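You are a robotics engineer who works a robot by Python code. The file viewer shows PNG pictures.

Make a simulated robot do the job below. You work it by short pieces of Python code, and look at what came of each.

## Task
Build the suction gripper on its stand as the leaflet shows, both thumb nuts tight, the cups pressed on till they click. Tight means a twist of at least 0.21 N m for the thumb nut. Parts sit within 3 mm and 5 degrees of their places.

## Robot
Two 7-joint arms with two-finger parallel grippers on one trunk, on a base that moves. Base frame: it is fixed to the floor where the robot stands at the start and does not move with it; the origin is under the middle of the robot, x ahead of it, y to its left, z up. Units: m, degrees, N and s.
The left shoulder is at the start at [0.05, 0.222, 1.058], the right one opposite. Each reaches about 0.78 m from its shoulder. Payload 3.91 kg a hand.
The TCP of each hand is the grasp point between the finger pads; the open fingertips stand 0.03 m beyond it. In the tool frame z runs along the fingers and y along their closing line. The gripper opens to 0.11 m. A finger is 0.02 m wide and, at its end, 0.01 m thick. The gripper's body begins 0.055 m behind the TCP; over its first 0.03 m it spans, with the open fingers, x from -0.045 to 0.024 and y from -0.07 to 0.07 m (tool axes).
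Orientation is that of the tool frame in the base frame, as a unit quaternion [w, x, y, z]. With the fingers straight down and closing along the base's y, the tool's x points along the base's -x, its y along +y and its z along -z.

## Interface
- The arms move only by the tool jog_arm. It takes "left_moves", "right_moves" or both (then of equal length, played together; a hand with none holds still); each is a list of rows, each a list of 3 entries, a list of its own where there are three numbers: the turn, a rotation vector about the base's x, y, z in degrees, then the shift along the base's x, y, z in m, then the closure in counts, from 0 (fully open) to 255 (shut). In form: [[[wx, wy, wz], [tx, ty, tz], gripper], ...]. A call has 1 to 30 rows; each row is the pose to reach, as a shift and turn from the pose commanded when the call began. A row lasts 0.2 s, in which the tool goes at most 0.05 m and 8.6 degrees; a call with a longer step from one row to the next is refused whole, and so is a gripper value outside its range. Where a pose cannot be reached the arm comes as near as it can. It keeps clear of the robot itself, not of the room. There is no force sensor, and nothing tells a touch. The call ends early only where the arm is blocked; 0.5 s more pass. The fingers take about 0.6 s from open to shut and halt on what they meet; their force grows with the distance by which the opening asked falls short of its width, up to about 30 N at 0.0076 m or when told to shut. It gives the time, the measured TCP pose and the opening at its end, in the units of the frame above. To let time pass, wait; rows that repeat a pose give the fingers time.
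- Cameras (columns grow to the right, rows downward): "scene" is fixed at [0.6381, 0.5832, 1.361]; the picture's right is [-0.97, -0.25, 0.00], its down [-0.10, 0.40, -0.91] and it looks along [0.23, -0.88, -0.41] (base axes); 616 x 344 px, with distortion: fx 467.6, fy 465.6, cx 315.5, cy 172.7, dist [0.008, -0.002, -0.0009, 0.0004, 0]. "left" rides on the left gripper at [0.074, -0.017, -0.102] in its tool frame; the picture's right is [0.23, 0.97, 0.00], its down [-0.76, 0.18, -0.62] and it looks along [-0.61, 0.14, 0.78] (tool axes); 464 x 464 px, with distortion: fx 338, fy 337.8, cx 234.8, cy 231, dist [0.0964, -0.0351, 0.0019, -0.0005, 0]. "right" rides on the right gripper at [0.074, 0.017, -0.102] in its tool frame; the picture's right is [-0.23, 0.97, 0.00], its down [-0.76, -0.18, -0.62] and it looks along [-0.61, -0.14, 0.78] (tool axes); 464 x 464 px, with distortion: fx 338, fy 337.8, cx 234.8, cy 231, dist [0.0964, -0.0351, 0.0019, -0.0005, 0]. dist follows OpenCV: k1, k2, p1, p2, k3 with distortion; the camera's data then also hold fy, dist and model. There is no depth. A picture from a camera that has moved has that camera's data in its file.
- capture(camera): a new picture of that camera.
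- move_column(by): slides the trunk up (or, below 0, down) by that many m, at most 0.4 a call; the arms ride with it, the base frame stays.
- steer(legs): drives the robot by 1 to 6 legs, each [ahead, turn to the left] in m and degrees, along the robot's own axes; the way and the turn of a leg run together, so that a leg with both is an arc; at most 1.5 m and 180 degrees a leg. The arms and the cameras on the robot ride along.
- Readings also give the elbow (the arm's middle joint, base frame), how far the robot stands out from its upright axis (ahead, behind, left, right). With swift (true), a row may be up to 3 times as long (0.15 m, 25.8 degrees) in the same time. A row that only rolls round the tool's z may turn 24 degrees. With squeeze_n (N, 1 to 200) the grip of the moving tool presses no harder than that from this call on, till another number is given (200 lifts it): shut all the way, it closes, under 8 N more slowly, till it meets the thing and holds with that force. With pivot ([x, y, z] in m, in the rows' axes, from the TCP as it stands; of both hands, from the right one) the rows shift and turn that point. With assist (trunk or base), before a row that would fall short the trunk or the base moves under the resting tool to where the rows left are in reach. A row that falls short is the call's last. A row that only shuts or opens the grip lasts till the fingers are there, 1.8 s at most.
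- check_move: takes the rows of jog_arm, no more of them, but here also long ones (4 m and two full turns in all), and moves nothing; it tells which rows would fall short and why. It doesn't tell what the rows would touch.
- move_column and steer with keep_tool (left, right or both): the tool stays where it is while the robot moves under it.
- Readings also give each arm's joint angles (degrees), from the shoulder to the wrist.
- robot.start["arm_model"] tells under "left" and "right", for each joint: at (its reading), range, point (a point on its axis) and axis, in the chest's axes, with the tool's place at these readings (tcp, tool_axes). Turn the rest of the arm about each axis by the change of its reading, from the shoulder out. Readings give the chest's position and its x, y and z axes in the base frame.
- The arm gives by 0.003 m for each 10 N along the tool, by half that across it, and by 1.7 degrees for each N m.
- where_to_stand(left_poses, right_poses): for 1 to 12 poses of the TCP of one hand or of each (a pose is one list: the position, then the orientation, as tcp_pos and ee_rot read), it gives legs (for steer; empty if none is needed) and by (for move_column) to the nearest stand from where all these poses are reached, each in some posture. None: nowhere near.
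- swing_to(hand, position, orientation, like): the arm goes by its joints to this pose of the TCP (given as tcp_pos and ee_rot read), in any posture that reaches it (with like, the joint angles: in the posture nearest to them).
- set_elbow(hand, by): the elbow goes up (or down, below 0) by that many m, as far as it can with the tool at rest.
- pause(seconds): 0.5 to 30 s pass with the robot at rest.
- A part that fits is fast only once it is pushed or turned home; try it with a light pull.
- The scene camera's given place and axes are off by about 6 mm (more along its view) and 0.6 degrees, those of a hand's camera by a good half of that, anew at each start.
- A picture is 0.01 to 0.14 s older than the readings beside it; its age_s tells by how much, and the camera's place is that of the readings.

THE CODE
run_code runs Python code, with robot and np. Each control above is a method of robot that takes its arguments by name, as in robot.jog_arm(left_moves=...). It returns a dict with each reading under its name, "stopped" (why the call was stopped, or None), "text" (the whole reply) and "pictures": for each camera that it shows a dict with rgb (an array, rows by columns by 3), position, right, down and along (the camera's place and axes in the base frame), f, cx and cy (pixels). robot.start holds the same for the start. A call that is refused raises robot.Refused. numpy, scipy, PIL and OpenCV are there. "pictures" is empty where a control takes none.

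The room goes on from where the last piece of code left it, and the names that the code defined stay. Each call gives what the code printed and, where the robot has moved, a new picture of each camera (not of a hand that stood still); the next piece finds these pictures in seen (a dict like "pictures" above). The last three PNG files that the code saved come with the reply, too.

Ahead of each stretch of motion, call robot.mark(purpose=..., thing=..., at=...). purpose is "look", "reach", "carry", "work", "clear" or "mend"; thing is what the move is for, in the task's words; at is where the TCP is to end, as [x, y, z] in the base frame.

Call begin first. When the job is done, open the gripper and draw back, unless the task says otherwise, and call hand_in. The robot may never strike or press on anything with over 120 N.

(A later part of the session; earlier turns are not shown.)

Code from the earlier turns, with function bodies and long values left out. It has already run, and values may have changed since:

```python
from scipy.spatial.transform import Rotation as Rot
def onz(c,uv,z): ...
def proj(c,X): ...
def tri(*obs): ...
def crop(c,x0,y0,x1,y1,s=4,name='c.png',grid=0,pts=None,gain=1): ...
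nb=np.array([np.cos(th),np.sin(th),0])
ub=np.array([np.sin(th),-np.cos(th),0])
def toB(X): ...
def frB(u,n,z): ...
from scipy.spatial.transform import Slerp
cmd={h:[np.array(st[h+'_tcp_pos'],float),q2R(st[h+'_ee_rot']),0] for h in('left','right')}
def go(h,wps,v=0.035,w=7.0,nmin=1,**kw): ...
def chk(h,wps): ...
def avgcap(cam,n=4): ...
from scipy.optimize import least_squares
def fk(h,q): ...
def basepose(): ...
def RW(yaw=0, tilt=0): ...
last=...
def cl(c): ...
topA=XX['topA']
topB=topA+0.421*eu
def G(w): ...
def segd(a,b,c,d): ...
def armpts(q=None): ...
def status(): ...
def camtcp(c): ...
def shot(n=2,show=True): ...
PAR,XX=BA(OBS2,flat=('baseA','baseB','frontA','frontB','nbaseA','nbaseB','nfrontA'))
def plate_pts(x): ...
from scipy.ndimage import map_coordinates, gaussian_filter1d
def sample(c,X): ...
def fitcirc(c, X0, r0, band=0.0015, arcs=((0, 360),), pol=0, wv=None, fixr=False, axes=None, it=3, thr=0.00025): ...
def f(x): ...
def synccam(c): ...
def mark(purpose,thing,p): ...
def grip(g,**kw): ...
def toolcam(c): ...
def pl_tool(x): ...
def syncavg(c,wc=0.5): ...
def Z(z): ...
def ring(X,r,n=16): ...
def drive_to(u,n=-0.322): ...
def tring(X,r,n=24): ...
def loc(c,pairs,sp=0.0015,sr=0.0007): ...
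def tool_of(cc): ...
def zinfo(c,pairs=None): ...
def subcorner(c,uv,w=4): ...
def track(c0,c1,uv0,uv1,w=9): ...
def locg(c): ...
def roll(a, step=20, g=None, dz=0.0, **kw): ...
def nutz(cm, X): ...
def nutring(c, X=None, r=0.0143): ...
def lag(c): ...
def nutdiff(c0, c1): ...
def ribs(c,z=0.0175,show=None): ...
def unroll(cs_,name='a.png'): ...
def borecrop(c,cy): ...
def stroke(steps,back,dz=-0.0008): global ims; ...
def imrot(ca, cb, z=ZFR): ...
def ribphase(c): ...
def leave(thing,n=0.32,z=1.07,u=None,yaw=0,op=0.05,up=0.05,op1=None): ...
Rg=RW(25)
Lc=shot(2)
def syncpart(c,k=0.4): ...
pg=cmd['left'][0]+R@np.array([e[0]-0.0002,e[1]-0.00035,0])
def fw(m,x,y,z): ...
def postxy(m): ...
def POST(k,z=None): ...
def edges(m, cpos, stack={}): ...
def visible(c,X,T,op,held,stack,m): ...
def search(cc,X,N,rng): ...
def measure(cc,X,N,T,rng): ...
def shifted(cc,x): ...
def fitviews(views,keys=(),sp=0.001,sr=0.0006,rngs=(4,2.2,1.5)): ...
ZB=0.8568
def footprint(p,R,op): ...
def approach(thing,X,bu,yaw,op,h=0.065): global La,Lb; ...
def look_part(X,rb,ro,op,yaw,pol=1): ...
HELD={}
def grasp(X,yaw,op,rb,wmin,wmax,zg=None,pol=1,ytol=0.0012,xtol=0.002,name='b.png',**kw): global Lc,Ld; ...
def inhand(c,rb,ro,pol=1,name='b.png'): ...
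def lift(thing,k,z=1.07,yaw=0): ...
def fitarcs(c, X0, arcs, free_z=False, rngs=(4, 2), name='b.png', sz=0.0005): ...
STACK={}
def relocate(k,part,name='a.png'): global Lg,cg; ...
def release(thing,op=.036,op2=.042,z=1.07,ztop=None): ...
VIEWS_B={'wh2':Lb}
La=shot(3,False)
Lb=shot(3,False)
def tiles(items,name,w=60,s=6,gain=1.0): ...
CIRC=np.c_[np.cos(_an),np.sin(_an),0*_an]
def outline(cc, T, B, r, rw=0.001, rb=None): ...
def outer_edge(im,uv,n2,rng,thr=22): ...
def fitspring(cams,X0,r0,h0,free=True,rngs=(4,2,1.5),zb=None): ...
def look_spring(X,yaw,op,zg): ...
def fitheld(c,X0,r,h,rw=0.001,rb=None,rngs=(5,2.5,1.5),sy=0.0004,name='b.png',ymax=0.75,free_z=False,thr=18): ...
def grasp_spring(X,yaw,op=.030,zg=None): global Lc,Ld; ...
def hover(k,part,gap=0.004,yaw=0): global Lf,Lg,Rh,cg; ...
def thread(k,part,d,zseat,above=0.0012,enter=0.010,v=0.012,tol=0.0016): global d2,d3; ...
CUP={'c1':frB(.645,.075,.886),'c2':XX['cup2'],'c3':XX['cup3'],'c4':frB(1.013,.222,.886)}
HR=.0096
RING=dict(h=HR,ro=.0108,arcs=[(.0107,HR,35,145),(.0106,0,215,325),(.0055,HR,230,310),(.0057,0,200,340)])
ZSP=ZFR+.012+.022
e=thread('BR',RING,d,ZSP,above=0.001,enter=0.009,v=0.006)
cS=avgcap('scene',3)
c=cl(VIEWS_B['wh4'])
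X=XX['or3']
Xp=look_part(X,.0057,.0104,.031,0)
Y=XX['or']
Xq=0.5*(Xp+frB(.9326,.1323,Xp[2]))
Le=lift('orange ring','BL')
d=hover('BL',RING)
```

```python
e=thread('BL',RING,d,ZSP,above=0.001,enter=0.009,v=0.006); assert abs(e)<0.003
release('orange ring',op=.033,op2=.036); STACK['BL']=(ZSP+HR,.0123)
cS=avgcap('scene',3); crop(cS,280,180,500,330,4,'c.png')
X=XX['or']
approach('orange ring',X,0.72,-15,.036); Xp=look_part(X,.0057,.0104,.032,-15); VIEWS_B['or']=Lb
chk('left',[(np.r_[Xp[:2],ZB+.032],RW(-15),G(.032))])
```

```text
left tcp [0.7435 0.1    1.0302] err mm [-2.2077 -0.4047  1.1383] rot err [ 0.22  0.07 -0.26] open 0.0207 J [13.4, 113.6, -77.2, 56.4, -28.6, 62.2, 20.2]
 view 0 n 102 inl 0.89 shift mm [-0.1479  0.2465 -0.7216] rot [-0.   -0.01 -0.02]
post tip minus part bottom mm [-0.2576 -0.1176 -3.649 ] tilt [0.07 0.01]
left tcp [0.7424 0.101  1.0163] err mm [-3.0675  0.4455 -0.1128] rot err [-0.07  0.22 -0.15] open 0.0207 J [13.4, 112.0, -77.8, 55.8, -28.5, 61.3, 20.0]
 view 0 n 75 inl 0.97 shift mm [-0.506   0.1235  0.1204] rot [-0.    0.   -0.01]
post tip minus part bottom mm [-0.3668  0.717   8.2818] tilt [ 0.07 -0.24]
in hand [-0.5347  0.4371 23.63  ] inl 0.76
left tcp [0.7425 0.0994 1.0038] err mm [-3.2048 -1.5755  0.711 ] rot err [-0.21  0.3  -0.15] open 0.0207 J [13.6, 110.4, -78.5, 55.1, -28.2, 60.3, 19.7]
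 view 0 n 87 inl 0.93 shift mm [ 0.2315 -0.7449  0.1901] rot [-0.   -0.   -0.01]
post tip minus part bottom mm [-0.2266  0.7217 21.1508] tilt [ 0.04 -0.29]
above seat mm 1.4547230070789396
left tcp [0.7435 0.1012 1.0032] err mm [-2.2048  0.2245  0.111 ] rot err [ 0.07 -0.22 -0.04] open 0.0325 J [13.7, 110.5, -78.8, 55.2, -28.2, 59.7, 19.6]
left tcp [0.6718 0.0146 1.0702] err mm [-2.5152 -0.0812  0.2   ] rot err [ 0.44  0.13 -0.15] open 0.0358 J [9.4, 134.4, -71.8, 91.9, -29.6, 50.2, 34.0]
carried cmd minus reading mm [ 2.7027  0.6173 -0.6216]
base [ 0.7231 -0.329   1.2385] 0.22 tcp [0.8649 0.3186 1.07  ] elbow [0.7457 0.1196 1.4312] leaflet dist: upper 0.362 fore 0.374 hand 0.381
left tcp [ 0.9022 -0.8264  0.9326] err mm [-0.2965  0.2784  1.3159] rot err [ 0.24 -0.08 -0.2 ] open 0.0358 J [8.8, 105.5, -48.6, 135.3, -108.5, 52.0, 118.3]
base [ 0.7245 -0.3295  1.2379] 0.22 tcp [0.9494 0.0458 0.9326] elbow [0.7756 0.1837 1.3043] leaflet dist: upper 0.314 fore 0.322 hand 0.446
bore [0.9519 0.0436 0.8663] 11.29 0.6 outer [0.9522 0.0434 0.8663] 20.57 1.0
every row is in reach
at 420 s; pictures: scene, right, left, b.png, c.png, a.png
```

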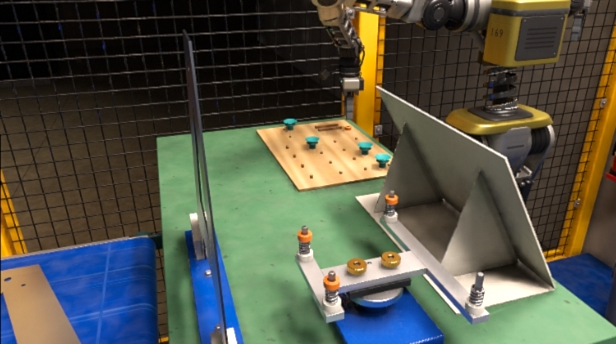

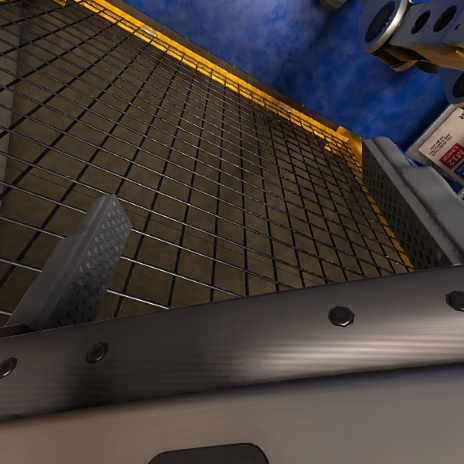

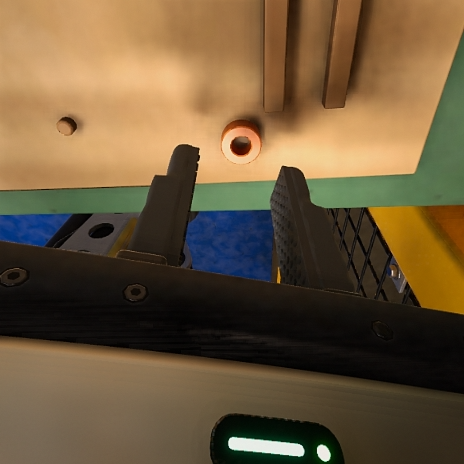

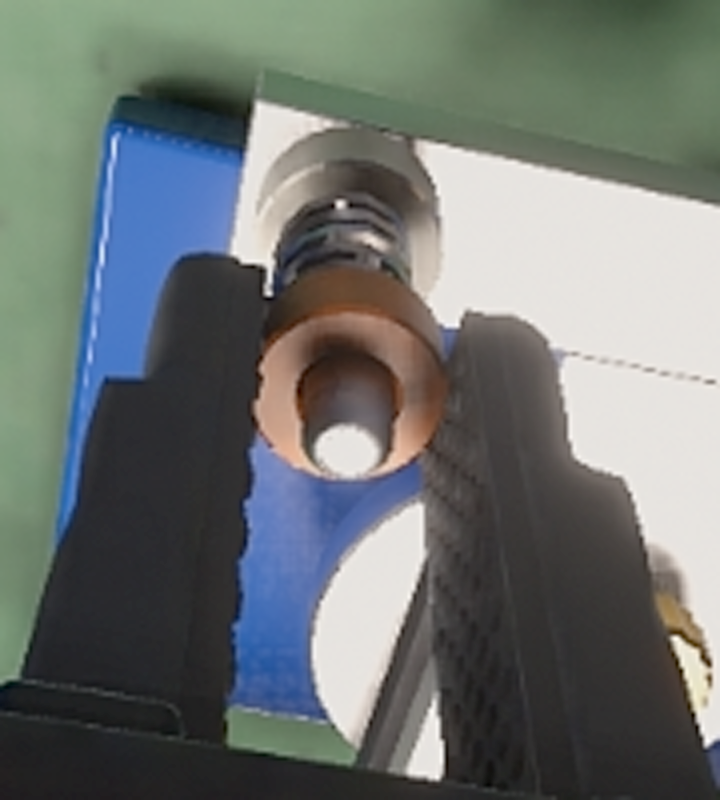

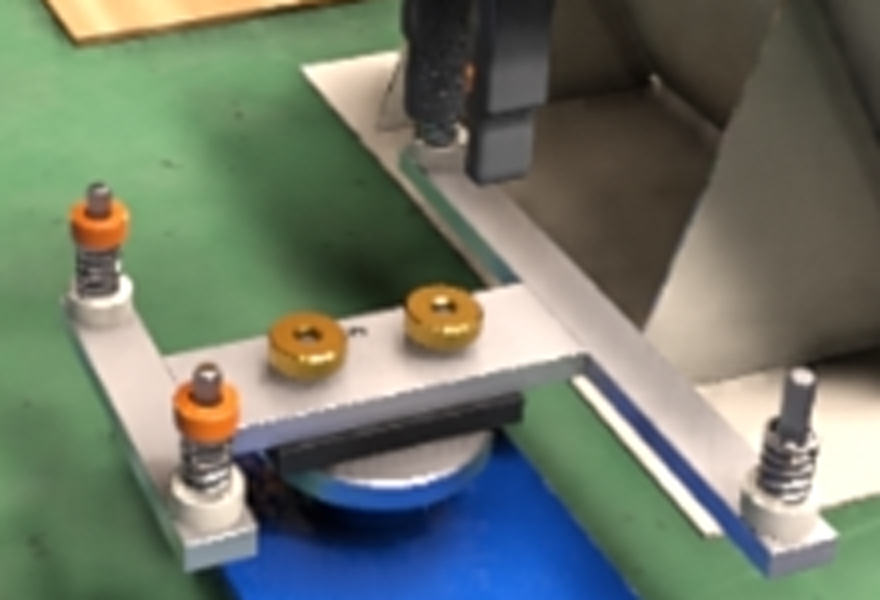

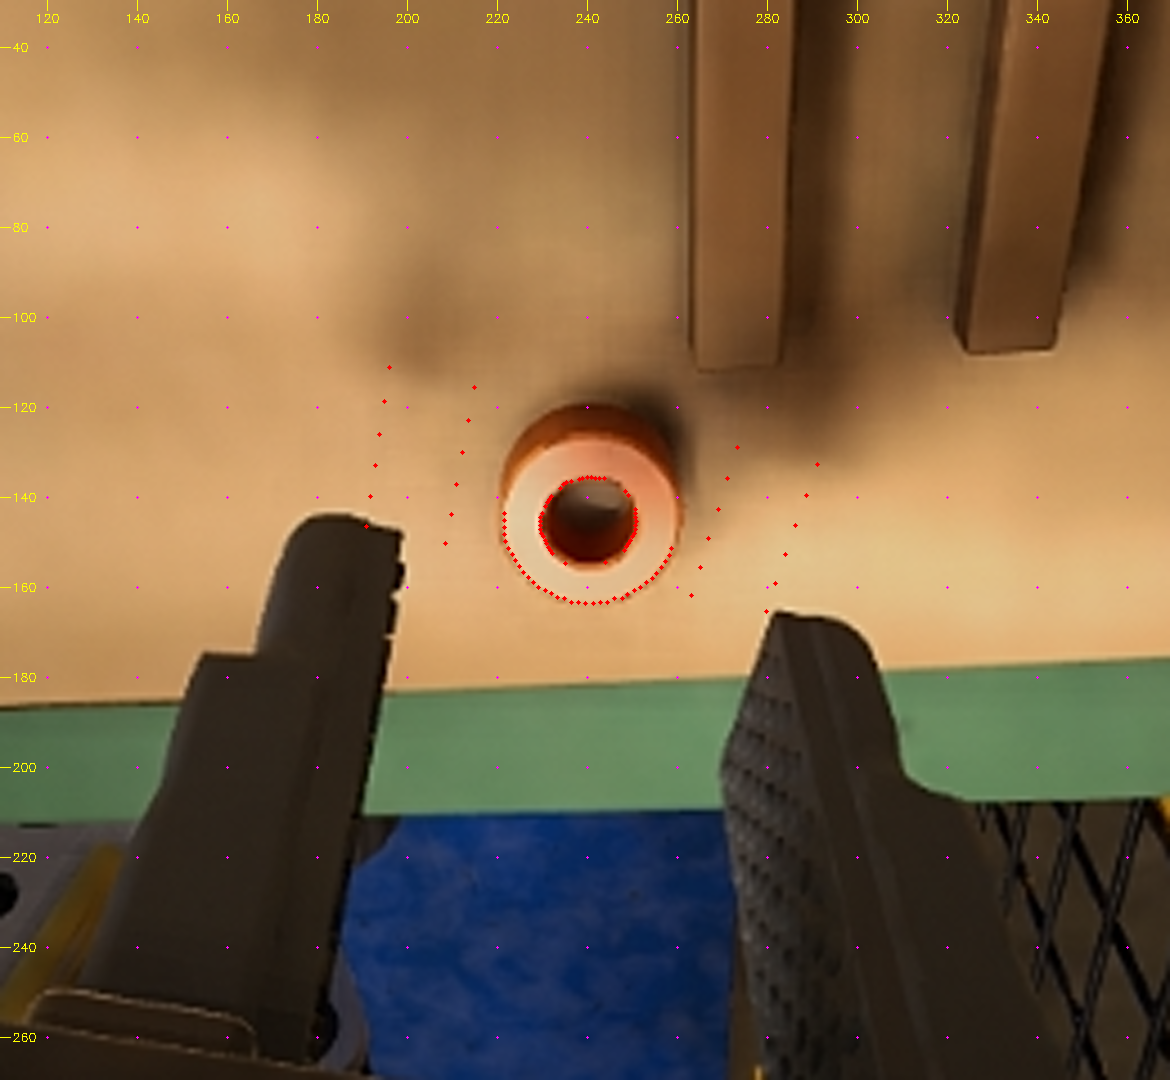

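```python
grasp(Xp,-15,.032,.0057,.018,.024); status(); Le=lift('orange ring','FL'); HELD['t']=fitarcs(Le,[-0.0005,0.0003,HELD['z']],RING['arcs']); VIEWS_B['orup']=Le
print([toB(p).round(3) for p in armpts()])
```

```text
left tcp [ 0.9011 -0.8294  0.8891] err mm [-0.6688 -0.0974  0.3   ] rot err [0.23 0.04 0.14] open 0.0327 J [5.9, 97.0, -50.3, 130.5, -116.7, 52.9, 120.9]
part in tool [ 0.2851  0.425  22.923 ] 11.14 0.69
left tcp [ 0.9011 -0.8291  0.8892] err mm [-0.6688  0.2026  0.4   ] rot err [0.34 0.06 0.14] open 0.0208 J [5.9, 97.1, -50.3, 130.5, -116.7, 52.9, 121.0]
base [ 0.7246 -0.3295  1.2379] 0.22 tcp [0.951  0.0434 0.8892] elbow [0.7831 0.1902 1.2607] leaflet dist: upper 0.301 fore 0.305 hand 0.450
left tcp [ 1.0249 -0.5719  1.0689] err mm [-2.959   1.9192 -1.1   ] rot err [ 0.15  0.29 -0.04] open 0.0208 J [37.6, 139.1, -82.3, 102.1, -53.7, 57.1, 44.3]
base [ 0.7246 -0.3296  1.2378] 0.22 tcp [0.8049 0.2886 1.0689] elbow [0.6457 0.1022 1.4074] leaflet dist: upper 0.318 fore 0.305 hand 0.314
in hand [-0.0438  0.479  22.9363] inl 0.68
[array([ 0.774, -0.172,  1.238]), array([ 0.774, -0.107,  1.238]), array([ 0.732, -0.049,  1.291]), array([0.646, 0.102, 1.407]), array([0.693, 0.173, 1.367]), array([0.807, 0.29 , 1.259]), array([0.807, 0.29 , 1.204])]
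at 424 s; pictures: scene, left, b.png
```

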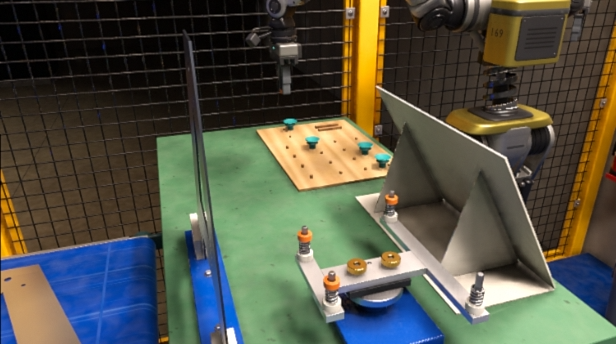

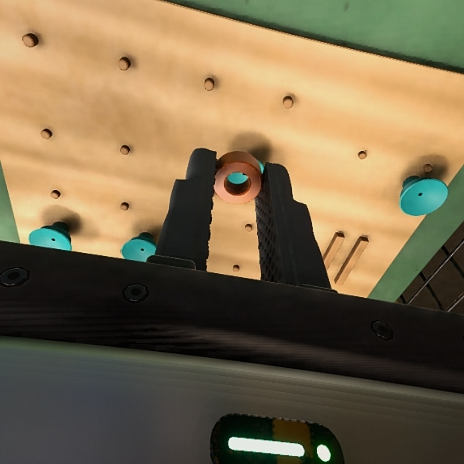

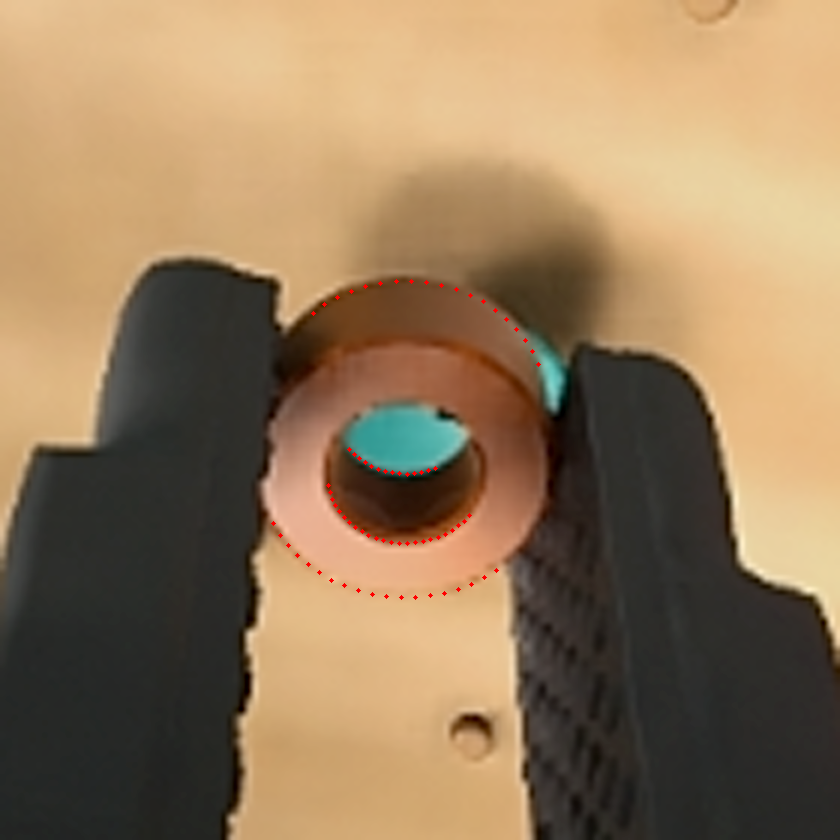

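```python
d=hover('FL',RING)
```

```text
carried cmd minus reading mm [-0.3931  0.3299 -0.7173]
base [-0.0625 -0.3281  1.2375] -0.41 tcp [0.0275 0.2906 1.0703] elbow [-0.1365  0.1044  1.4072] leaflet dist: upper 0.311 fore 0.205 hand 0.142
left tcp [0.5541 0.0535 1.0287] err mm [-2.4253 -1.8468  0.0582] rot err [ 0.01  0.36 -0.26] open 0.0208 J [35.1, 140.0, -86.8, 114.0, -58.4, 45.4, 52.2]
base [-0.0629 -0.3284  1.2381] -0.41 tcp [0.0235 0.2412 1.0287] elbow [-0.1327  0.1009  1.4148] leaflet dist: upper 0.313 fore 0.151 hand 0.105
 view 0 n 93 inl 0.94 shift mm [-0.8136  0.8812  0.3759] rot [ 0.  0. -0.]
post tip minus part bottom mm [-1.0669  1.9895 -5.4579] tilt [-0.11 -0.2 ]
at 430 s; pictures: scene, right, left, a.png
```

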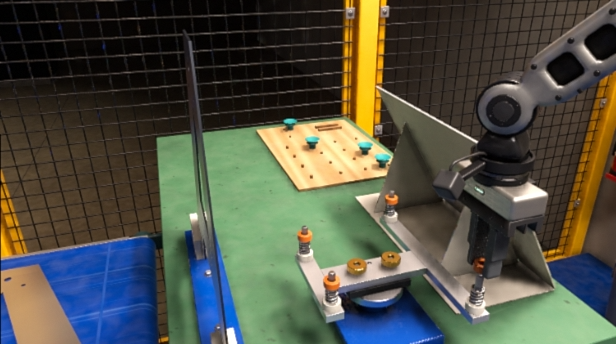

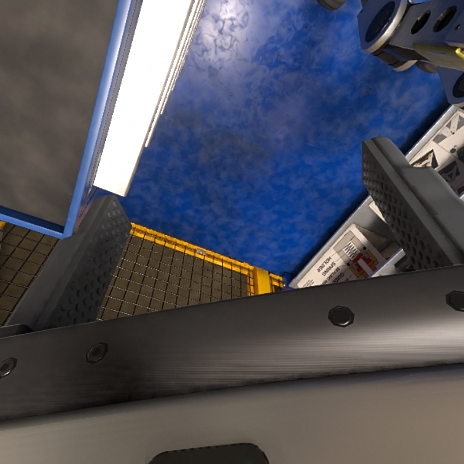

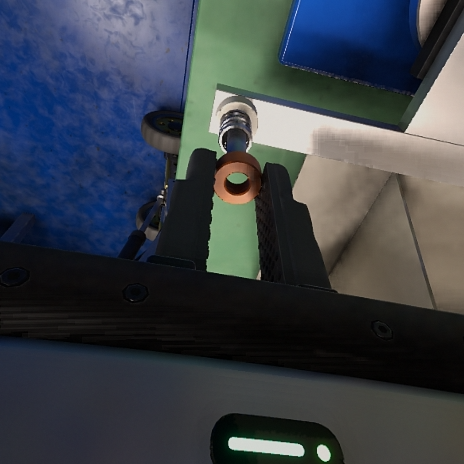

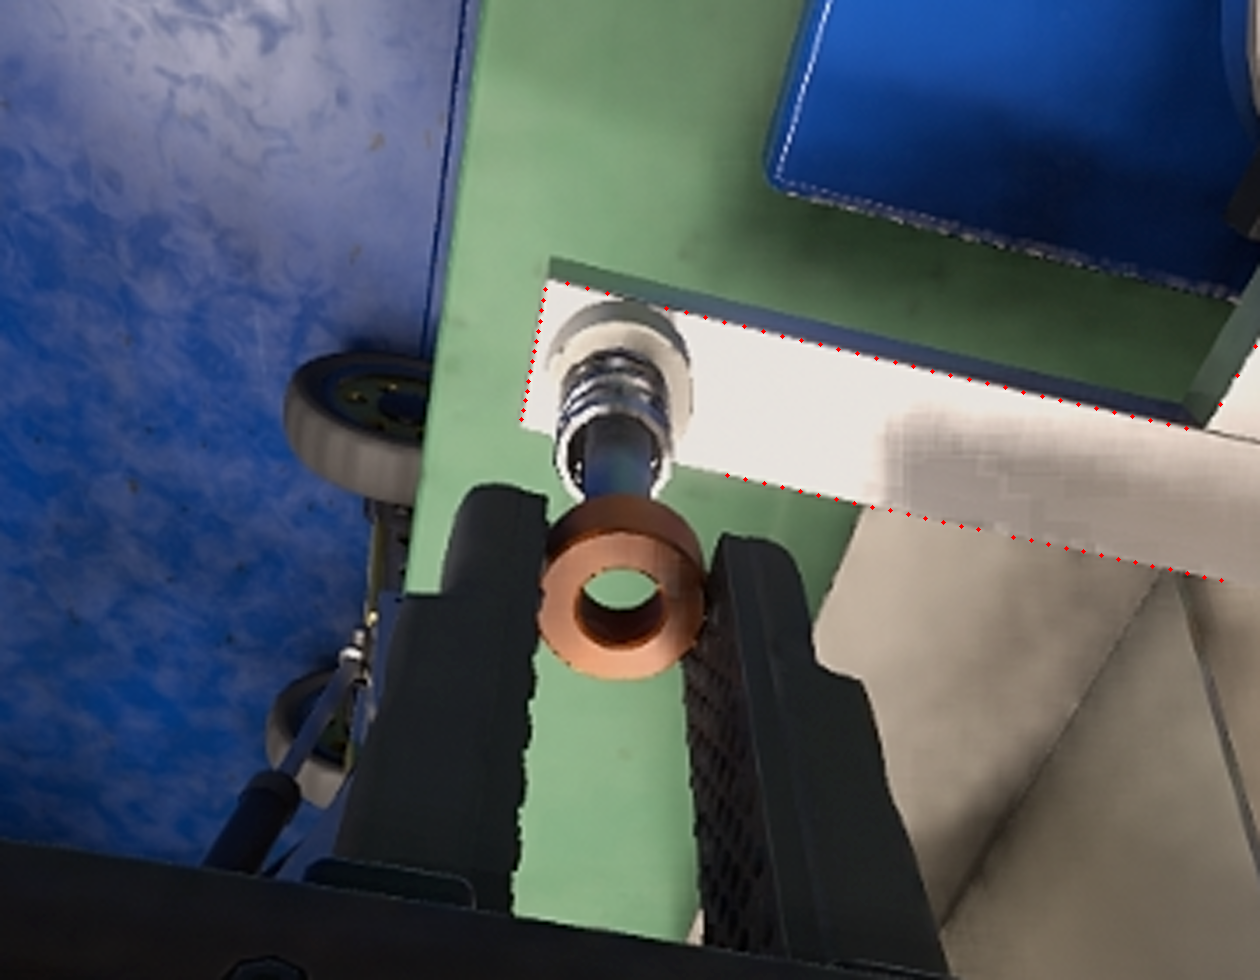

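```python
e=thread('FL',RING,d,ZSP,above=0.001,enter=0.009,v=0.006); assert abs(e)<0.003
release('orange ring',op=.033,op2=.056); STACK['FL']=(ZSP+HR,.0123)
cS=avgcap('scene',6); crop(cS,280,180,500,330,5,'c.png'); S_rings=cS
def teal(im):
    im=np.asarray(im).astype(float); return (im[...,1]+im[...,2])/2-im[...,0]
# which stored views show which cups, and from how steep an angle
for s,X in CUP.items():
    out=[]
    for v,c in VIEWS_B.items():
        cc=cl(c); q=proj(cc,X)[0]; dd=X-cc['position']
        if dd@cc['along']>0.03 and 25<q[0]<440 and 20<q[1]<225+.145*q[0]:
            y,x=int(q[1]),int(q[0]); t=teal(c['rgb'][y-6:y+7,x-6:x+7]).mean()
            if t>60: out.append((v,q.round().tolist(),round(np.linalg.norm(dd),2),int(np.degrees(np.arccos(-dd[2]/np.linalg.norm(dd))))))
    print(s,out)
```

```text
left tcp [0.5568 0.0563 1.0258] err mm [-0.7954 -1.0346 -0.3839] rot err [ 0.01  0.36 -0.26] open 0.0208 J [35.3, 139.6, -87.4, 113.6, -58.4, 45.1, 51.8]
 view 0 n 86 inl 0.98 shift mm [1.1027 2.118  0.7422] rot [ 0.   -0.01  0.01]
post tip minus part bottom mm [ 0.3433 -0.2028 -2.3591] tilt [-0.08 -0.29]
left tcp [0.5572 0.0551 1.0172] err mm [-0.4158 -1.8365  2.3751] rot err [ 0.09  0.51 -0.26] open 0.0208 J [34.9, 138.0, -88.4, 113.3, -59.1, 43.5, 52.5]
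 view 0 n 82 inl 0.94 shift mm [1.5405 0.4159 0.2257] rot [-0.01 -0.   -0.  ]
post tip minus part bottom mm [-0.4797  0.241   7.9937] tilt [-0.18 -0.37]
in hand [ 0.26    0.3347 22.9358] inl 0.89
left tcp [0.5561 0.0557 1.0032] err mm [-1.4775 -1.5563  1.9869] rot err [ 0.01  0.36 -0.26] open 0.0208 J [34.6, 136.1, -90.1, 112.9, -60.0, 41.1, 53.0]
 view 0 n 101 inl 0.89 shift mm [1.4807 0.9866 0.6303] rot [-0.   -0.   -0.01]
post tip minus part bottom mm [-0.1143  0.4768 21.7327] tilt [-0.07 -0.23]
above seat mm 0.8727844174822863
left tcp [0.5562 0.0559 1.0032] err mm [-1.3775 -1.3563  1.9869] rot err [ 0.18 -0.19 -0.15] open 0.0329 J [34.3, 136.3, -90.1, 113.4, -60.5, 40.3, 53.5]
left tcp [0.653  0.0419 1.0694] err mm [-1.9199 -2.0843 -0.6   ] rot err [ 0.04  0.25 -0.26] open 0.056 J [31.6, 129.3, -72.3, 91.6, -53.1, 61.2, 48.6]
c1 [('s1', [430.0, 282.0], np.float64(0.27), 53)]
c2 []
c3 [('or1up', [373.0, 202.0], np.float64(0.38), 39)]
c4 [('wh2', [433.0, 116.0], np.float64(0.19), 34), ('wh3', [382.0, 196.0], np.float64(0.19), 39), ('wh3up', [342.0, 267.0], np.float64(0.43), 47), ('c4', [349.0, 211.0], np.float64(0.37), 39), ('wh4', [416.0, 191.0], np.float64(0.21), 41), ('wh4up', [432.0, 200.0], np.float64(0.4), 43), ('s3up', [353.0, 267.0], np.float64(0.43), 48), ('s4', [215.0, 229.0], np.float64(0.2), 38), ('s4up', [425.0, 196.0], np.float64(0.4), 42), ('or3up', [345.0, 268.0], np.float64(0.43), 47), ('orup', [424.0, 196.0], np.float64(0.39), 42)]
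at 435 s; pictures: scene, left, b.png, c.png
```

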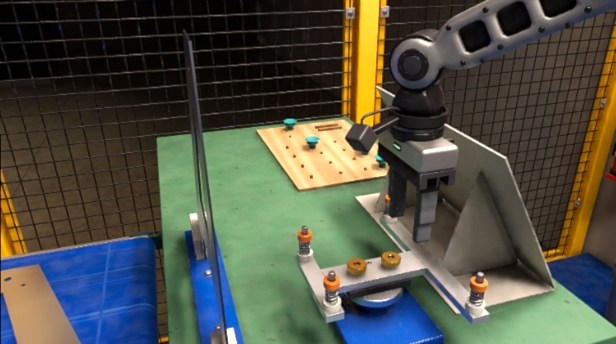

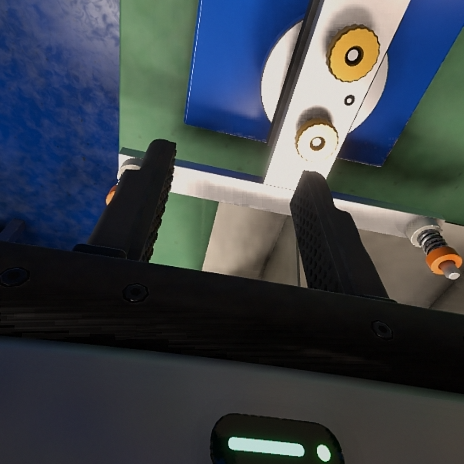

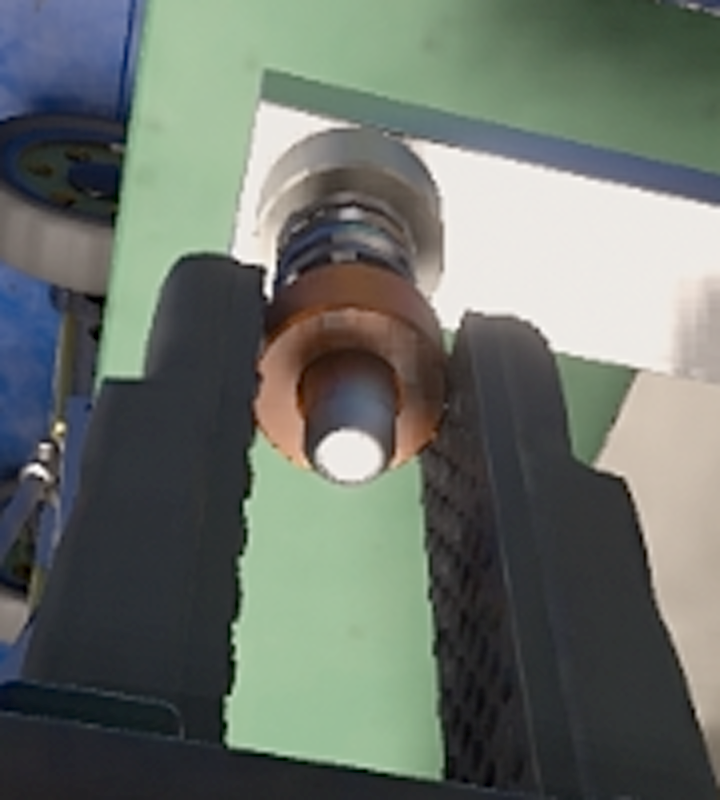

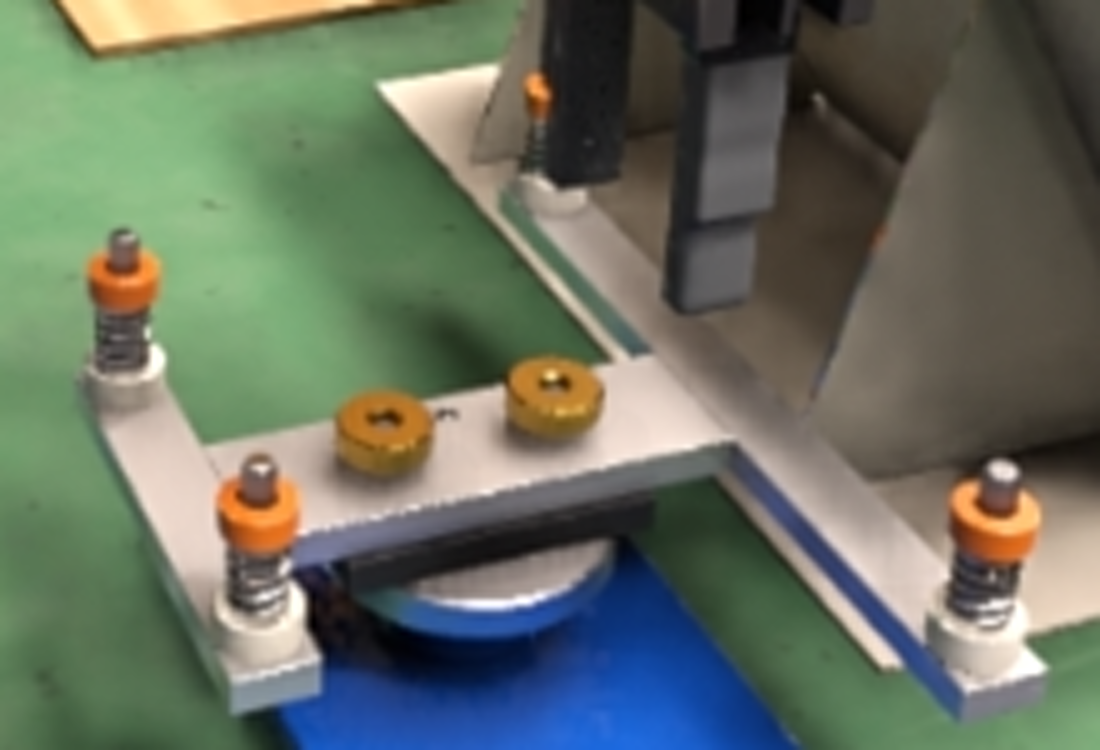

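```python
def tealmask(im):
    im=np.asarray(im).astype(float); return ((im[...,1]+im[...,2])/2-im[...,0])/(im.sum(2)/3+25)
ZC=0.8863
res={}
for v,s,X0 in [('wh3','c4',None),('wh4','c4',None),('s4','c4',None),('s3','c4',None),('s1','c1',None),('wh3','c3',None),('or1up','c3',None),('orup','c4',None)]:
    c=cl(VIEWS_B[v]); hq={('wh3','c4'):(373.6,186.5),('wh4','c4'):(410.6,184.5),('s4','c4'):(211,223.5),('s3','c4'):(453.5,280.3),('s1','c1'):(424.5,278.8),('wh3','c3'):(21.5,141.3)}.get((v,s))
    if hq is None: continue
    res[(v,s)]=(c,hq); print(v,s,toB(onz(c,hq,0.8807)).round(4))
Xh,r_=tri(*[res[k] for k in res if k[1]=='c4']); print('hole',toB(Xh),r_)
zs=np.arange(ZB,ZC+.004,.001); rr=np.arange(.004,.025,.0002); prof={}
for (v,s),(c,hq) in res.items():
    X=onz(c,hq,Xh[2]); m=tealmask(c['rgb']); out=[]
    for z in zs:
        best=0
        for r in rr:
            uv=proj(c,np.r_[X[:2],z]+CIRC*r); ok=(uv.min(1)>1)&(uv[:,0]<462)&(uv[:,1]<230+.145*uv[:,0])
            if v=='s4': ok&=uv[:,0]>200
            val=map_coordinates(m,[uv[ok,1],uv[ok,0]],order=1)
            if (val<-0.12).sum()>3: break
            best=r
        out.append(best)
    prof[(v,s)]=np.array(out)
for i,z in enumerate(zs): print('%4.1f'%((z-ZB)*1e3),[round(prof[k][i]*1e3,1) for k in prof])
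```

```text
wh3 c4 [1.0095 0.2235 0.8807]
wh4 c4 [1.0124 0.221  0.8807]
s4 c4 [1.0104 0.2214 0.8807]
s3 c4 [1.0119 0.2208 0.8807]
s1 c1 [0.6429 0.0737 0.8807]
wh3 c3 [0.8342 0.2076 0.8807]
hole [1.0111 0.2216 0.8804] [0.0018, 0.0014, 0.0008, 0.0009]
 0.0 [np.float64(7.4), np.float64(7.2), np.float64(6.8), np.float64(6.4), np.float64(6.2), np.float64(7.6)]
 1.0 [np.float64(8.0), np.float64(7.8), np.float64(7.4), np.float64(7.4), np.float64(7.2), np.float64(8.0)]
 2.0 [np.float64(8.4), np.float64(8.2), np.float64(8.0), np.float64(8.2), np.float64(8.0), np.float64(8.4)]
 3.0 [np.float64(9.0), np.float64(8.8), np.float64(8.6), np.float64(8.8), np.float64(8.6), np.float64(8.8)]
 4.0 [np.float64(9.4), np.float64(9.2), np.float64(9.2), np.float64(8.8), np.float64(8.8), np.float64(9.2)]
 5.0 [np.float64(9.8), np.float64(9.8), np.float64(10.0), np.float64(9.0), np.float64(8.8), np.float64(9.6)]
 6.0 [np.float64(10.4), np.float64(10.2), np.float64(10.6), np.float64(9.0), np.float64(8.8), np.float64(10.2)]
 7.0 [np.float64(10.8), np.float64(10.6), np.float64(11.0), np.float64(9.2), np.float64(9.0), np.float64(10.6)]
 8.0 [np.float64(11.4), np.float64(11.2), np.float64(11.6), np.float64(9.4), np.float64(9.4), np.float64(11.0)]
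 9.0 [np.float64(11.8), np.float64(11.8), np.float64(12.2), np.float64(9.6), np.float64(9.6), np.float64(11.4)]
10.0 [np.float64(12.2), np.float64(12.4), np.float64(12.8), np.float64(10.0), np.float64(10.2), np.float64(12.0)]
11.0 [np.float64(12.8), np.float64(12.8), np.float64(13.4), np.float64(10.4), np.float64(10.8), np.float64(12.4)]
12.0 [np.float64(13.2), np.float64(13.4), np.float64(14.0), np.float64(11.0), np.float64(11.2), np.float64(13.0)]
13.0 [np.float64(13.6), np.float64(14.0), np.float64(14.6), np.float64(11.6), np.float64(12.0), np.float64(13.4)]
14.0 [np.float64(14.2), np.float64(14.4), np.float64(15.2), np.float64(12.4), np.float64(12.8), np.float64(13.8)]
15.0 [np.float64(14.6), np.float64(15.0), np.float64(16.0), np.float64(13.4), np.float64(13.4), np.float64(14.4)]
16.0 [np.float64(15.2), np.float64(15.6), np.float64(16.6), np.float64(14.0), np.float64(14.4), np.float64(14.8)]
17.0 [np.float64(15.6), np.float64(16.2), np.float64(17.4), np.float64(15.0), np.float64(15.2), np.float64(15.4)]
18.0 [np.float64(16.2), np.float64(16.8), np.float64(17.8), np.float64(15.8), np.float64(16.0), np.float64(16.0)]
19.0 [np.float64(16.8), np.float64(17.2), np.float64(18.4), np.float64(16.6), np.float64(16.8), np.float64(16.4)]
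20.0 [np.float64(17.2), np.float64(17.8), np.float64(19.0), np.float64(17.4), np.float64(17.2), np.float64(16.8)]
21.0 [np.float64(17.8), np.float64(18.2), np.float64(19.4), np.float64(17.6), np.float64(17.6), np.float64(17.4)]
22.0 [np.float64(18.2), np.float64(18.6), np.float64(19.6), np.float64(17.8), np.float64(18.0), np.float64(17.8)]
23.0 [np.float64(18.6), np.float64(19.0), np.float64(19.8), np.float64(18.4), np.float64(18.2), np.float64(18.4)]
24.0 [np.float64(19.2), np.float64(19.4), np.float64(20.2), np.float64(18.6), np.float64(18.6), np.float64(18.8)]
25.0 [np.float64(19.6), np.float64(19.8), np.float64(20.6), np.float64(19.0), np.float64(19.2), np.float64(19.2)]
26.0 [np.float64(20.0), np.float64(20.2), np.float64(20.8), np.float64(19.6), np.float64(19.6), np.float64(19.8)]
27.0 [np.float64(20.4), np.float64(20.6), np.float64(21.0), np.float64(20.0), np.float64(20.2), np.float64(20.2)]
28.0 [np.float64(20.8), np.float64(21.0), np.float64(21.2), np.float64(20.6), np.float64(20.8), np.float64(20.6)]
29.0 [np.float64(21.2), np.float64(21.4), np.float64(21.6), np.float64(21.6), np.float64(21.4), np.float64(21.0)]
30.0 [np.float64(21.6), np.float64(22.0), np.float64(21.8), np.float64(21.8), np.float64(22.0), np.float64(21.4)]
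31.0 [np.float64(21.2), np.float64(21.4), np.float64(21.8), np.float64(22.8), np.float64(22.4), np.float64(21.4)]
32.0 [np.float64(20.4), np.float64(20.4), np.float64(21.0), np.float64(24.2), np.float64(23.0), np.float64(20.6)]
33.0 [np.float64(19.4), np.float64(19.2), np.float64(20.0), np.float64(24.8), np.float64(23.8), np.float64(19.8)]
at 435 s; pictures: none, as the robot has not moved
```

```python
LIM=np.array(robot.start['arm_model']['left']['range'])
def simpath(q0,bu,wps,bn=-0.327,n=25,verbose=True):
    # least-motion IK along straight lines, joints clipped at their limits; bench-aligned chest at (bu,bn)
    A=np.c_[ub,nb,[0,0,1.]]; o=frB(bu,bn,1.238); q=np.array(q0,float); p,R,_=fk('left',q); p=A@p+o; R=A@R; out=[]
    for p1,R1 in wps:
        sl=Slerp([0,1],Rot.from_matrix(np.array([R,R1]))); p0=p.copy(); dmin=9
        for s in np.linspace(0,1,n+1)[1:]:
            pt=A.T@(p0+(p1-p0)*s-o); Rt_=A.T@sl(s).as_matrix(); qp=q.copy()
            def f(x):
                a,b,_=fk('left',x); return np.r_[(a-pt)*1e3,Rot.from_matrix(b@Rt_.T).as_rotvec(degrees=True)*3,(x-qp)*0.02]
            q=least_squares(f,np.clip(q,LIM[:,0]+2.01,LIM[:,1]-2.01),bounds=(LIM[:,0]+2,LIM[:,1]-2),max_nfev=15).x
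            pts=fk('left',q)[2]@A.T+o; dmin=min(dmin,segd(pts[3],pts[5],topA,topB),segd(pts[1],pts[3],topA,topB))
        p,R=p1,R1; err=np.linalg.norm(fk('left',q)[0]-pt)
        if verbose: print('  q',q.round(0),'elbow',toB(pts[3]).round(3),'leaflet %.3f err %.4f'%(dmin,err))
    return q
print('check or3'); simpath([11.1,134.1,-71.9,92,-31.5,50.6,35.4],0.72,[(XX['or3']+Z(.065),RW(0))])
print('check or'); simpath([9.4,134.4,-71.8,91.9,-29.6,50.2,34.0],0.723,[(XX['or']+Z(.065),RW(-15))])
q0=last['left_joint angles']; CUP['c1']=frB(.6429,.0737,ZC)
for s,bus in [('c1',(0.44,0.48,0.52,0.72)),('c2',(0.52,0.56,0.6))]:
    for bu in bus:
        print(s,bu); simpath(q0,bu,[(CUP[s]+Z(.06),RW(0)),(CUP[s]+Z(.01),RW(0))])
```

```text
check or3
  q [-32. 137. -43. 124. -36.   6.  69.] elbow [0.895 0.108 1.406] leaflet 0.358 err 0.0000
check or
  q [ -30.  130.  -27.  135. -111.   23.  136.] elbow [0.882 0.128 1.39 ] leaflet 0.363 err 0.0000
c1 0.44
  q [   6.  117.  -53.  136. -103.   39.  127.] elbow [0.488 0.167 1.362] leaflet 0.123 err 0.0000
  q [   3.  107.  -55.  131. -114.   41.  133.] elbow [0.498 0.185 1.31 ] leaflet 0.101 err 0.0000
c1 0.48
  q [  12.  122.  -66.  141. -110.   34.  129.] elbow [0.509 0.158 1.378] leaflet 0.134 err 0.0000
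  q [  11.  111.  -70.  135. -123.   36.  137.] elbow [0.52  0.18  1.325] leaflet 0.111 err 0.0000
c1 0.52
  q [  13.  126.  -76.  142. -113.   27.  126.] elbow [0.54  0.148 1.394] leaflet 0.142 err 0.0054
  q [  -2.  116.  -70.  138. -142.   26.  154.] elbow [0.582 0.171 1.351] leaflet 0.131 err 0.0000
c1 0.72
  q [  23.  136. -135.  139.  -54.  -12.   22.] elbow [0.676 0.111 1.421] leaflet 0.153 err 0.0000
  q [  27.  121. -139.  134.  -48.  -22.   21.] elbow [0.691 0.156 1.359] leaflet 0.151 err 0.0000
c2 0.52
  q [  5. 116. -49. 133. -99.  41. 124.] elbow [0.573 0.17  1.354] leaflet 0.194 err 0.0000
  q [   1.  106.  -50.  128. -110.   43.  129.] elbow [0.582 0.186 1.303] leaflet 0.165 err 0.0000
c2 0.56
  q [   9.  121.  -60.  138. -105.   35.  126.] elbow [0.598 0.16  1.374] leaflet 0.209 err 0.0000
  q [   7.  110.  -63.  133. -118.   37.  134.] elbow [0.608 0.181 1.322] leaflet 0.183 err 0.0000
c2 0.6
  q [  16.  124.  -74.  142. -113.   32.  127.] elbow [0.614 0.152 1.386] leaflet 0.216 err 0.0000
  q [  17.  113.  -80.  136. -126.   34.  136.] elbow [0.625 0.177 1.333] leaflet 0.193 err 0.0000
at 435 s; pictures: none, as the robot has not moved
```

```python
RC=.0215; HC=ZC-ZB
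def tealedge(c,X,r,band,arcs):
    return fitcirc(c,X,r,band=band,arcs=arcs,pol=1,wv=[2,-1,-1])
def look_cup(X,yaw,op,zg):
    cb=cl(Lb); oh=fitcirc(cb,X-Z(.0057),.0019,band=.003,pol=1) ; o=tealedge(cb,X,RC,.005,((175+yaw,365+yaw),)); o=tealedge(cb,o['X'],o['r'],.001,((160+yaw,380+yaw),))
    print('rim',toB(o['X']),round(o['r']*2e3,2),round(o['inl'],2),'hole',toB(oh['X']),round(oh['r']*2e3,2),round(oh['inl'],2))
    crop(cb,140,50,340,230,5.5,'a.png',grid=20,pts=np.vstack([o['pts'],oh['pts'],proj(cb,ring(o['X'],o['r'],24)),proj(cb,footprint(np.r_[o['X'][:2],zg],RW(yaw),op))])); return o['X']
X=frB(.8325,.2063,ZC)
_m=mark
def approach(thing,X,bu,yaw,op,h=0.065,zend=None):
    global La,Lb
    mark('reach',thing,np.r_[X[:2],zend or ZB+.032])
    if abs(basepose()[0][0]-bu)>0.03: drive_to(bu)
    La=shot(2,False); syncpart(La,0.5)
    go('left',[(np.r_[X[:2],X[2]+h],RW(yaw),G(op))],v=0.045,w=8)
    Lb=shot(3,False); syncpart(Lb,0.3); status()
approach('suction cup',X,0.66,0,.056,h=0.052,zend=ZC+.010); Xp=look_cup(X,0,.055,ZC+.010); VIEWS_B['cup3']=Lb
```

```text
carried cmd minus reading mm [ 2.0592 -0.6314 -0.4418]
base [ 0.6673 -0.3293  1.2386] 0.48 tcp [0.8056 0.32   1.0713] elbow [0.6272 0.1346 1.3901] leaflet dist: upper 0.286 fore 0.291 hand 0.329
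left tcp [ 0.9721 -0.6394  0.9382] err mm [ 0.5818  0.9453 -0.1   ] rot err [ 0.3   0.21 -0.15] open 0.056 J [17.4, 120.3, -73.8, 114.2, -74.1, 32.9, 80.1]
base [ 0.6678 -0.3284  1.2378] 0.48 tcp [0.832  0.2073 0.9382] elbow [0.679  0.1605 1.367 ] leaflet dist: upper 0.287 fore 0.273 hand 0.318
rim [0.8334 0.2055 0.8863] 43.54 1.0 hole [0.8333 0.2062 0.8806] 3.79 1.0
at 441 s; pictures: scene, right, left, a.png
```

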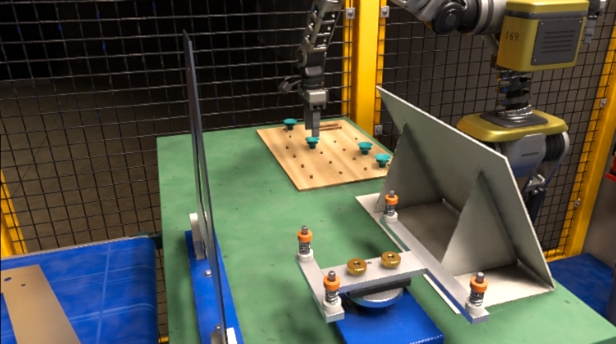

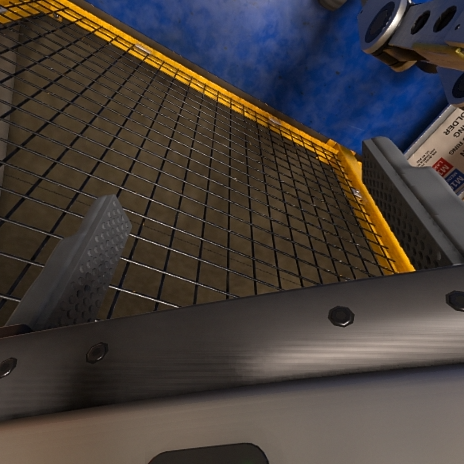

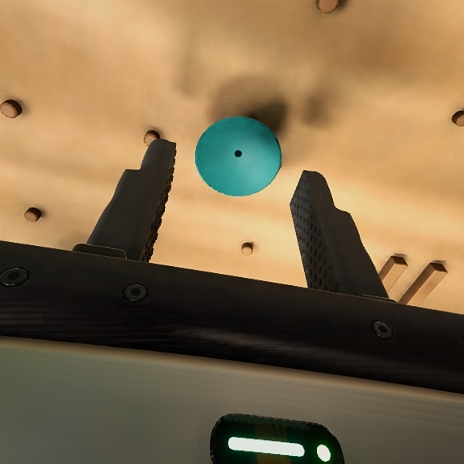

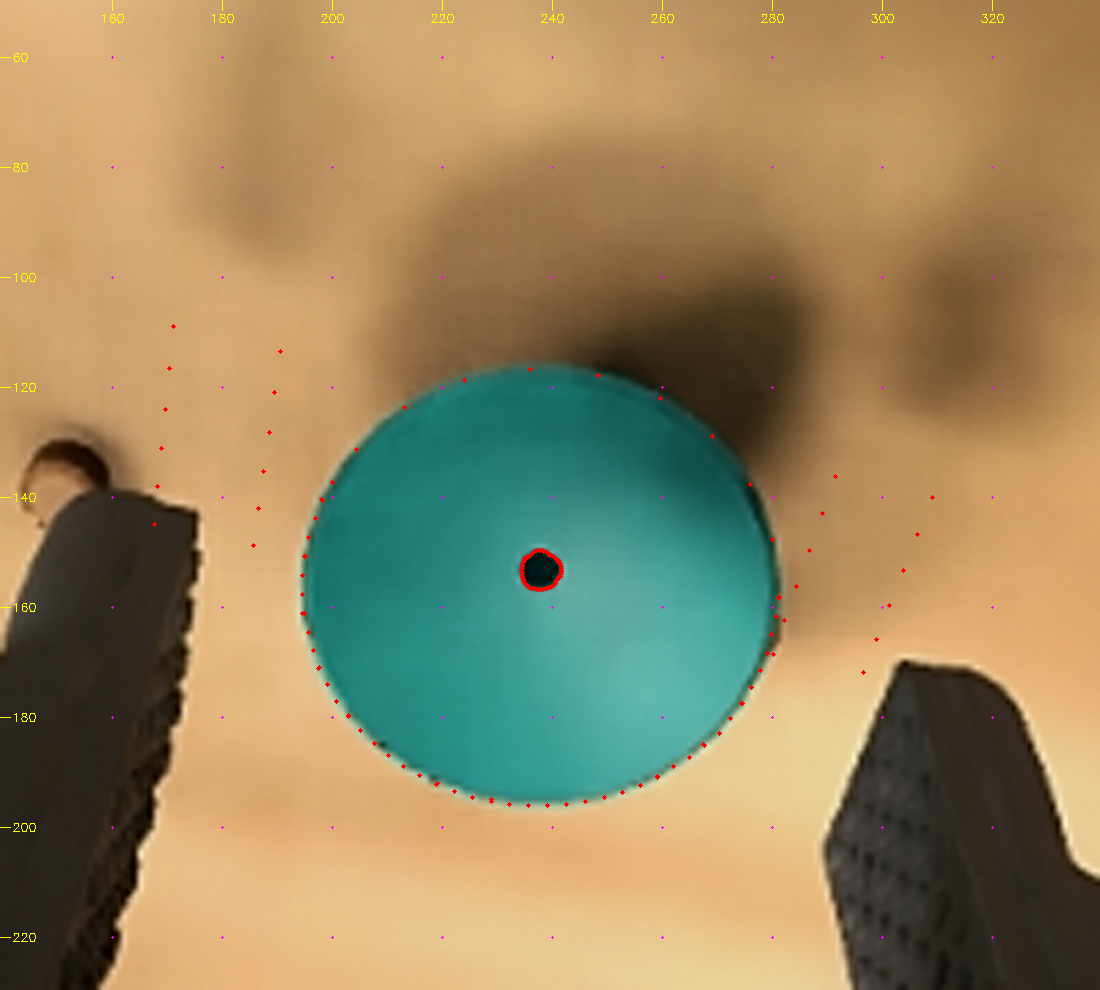

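```python
def down_to_cup(X,yaw,op=.055,dz=.010):
    global Lc,pg,Rg
    Rg=RW(yaw); p,R=camtcp(Lb)
    pg=np.r_[X[:2]+0.5*(cmd['left'][0]-p)[:2],ZC+dz]-Rg[:,1]*0.0003
    go('left',[(pg,Rg,G(op))],v=0.02); Lc=shot(4,False)
down_to_cup(Xp+nb*.0003,0)
p,R=camtcp(Lc); e0=R.T@(Xp-p); print(e0*1e3)
e=fitheld(Lc,e0,.02175,.0015,rw=.0002,sy=.003,ymax=1.1,free_z=True,name=None)
tc=toolcam(Lc); crop(Lc,150,120,330,285,6,'b.png',grid=20,pts=outline(tc,e,e+Z(.0015),.02175,.0002)[0],gain=1.2)
```

```text
left tcp [ 0.9717 -0.6416  0.8955] err mm [ 0.8095 -0.044  -0.8   ] rot err [ 0.15  0.29 -0.15] open 0.0545 J [13.6, 113.5, -73.9, 110.7, -79.9, 29.0, 85.1]
[ 0.3251  0.1596 10.8137]
in hand [-1.321   0.1493 10.6176] good 42 of 45
at 443 s; pictures: scene, left, b.png
```

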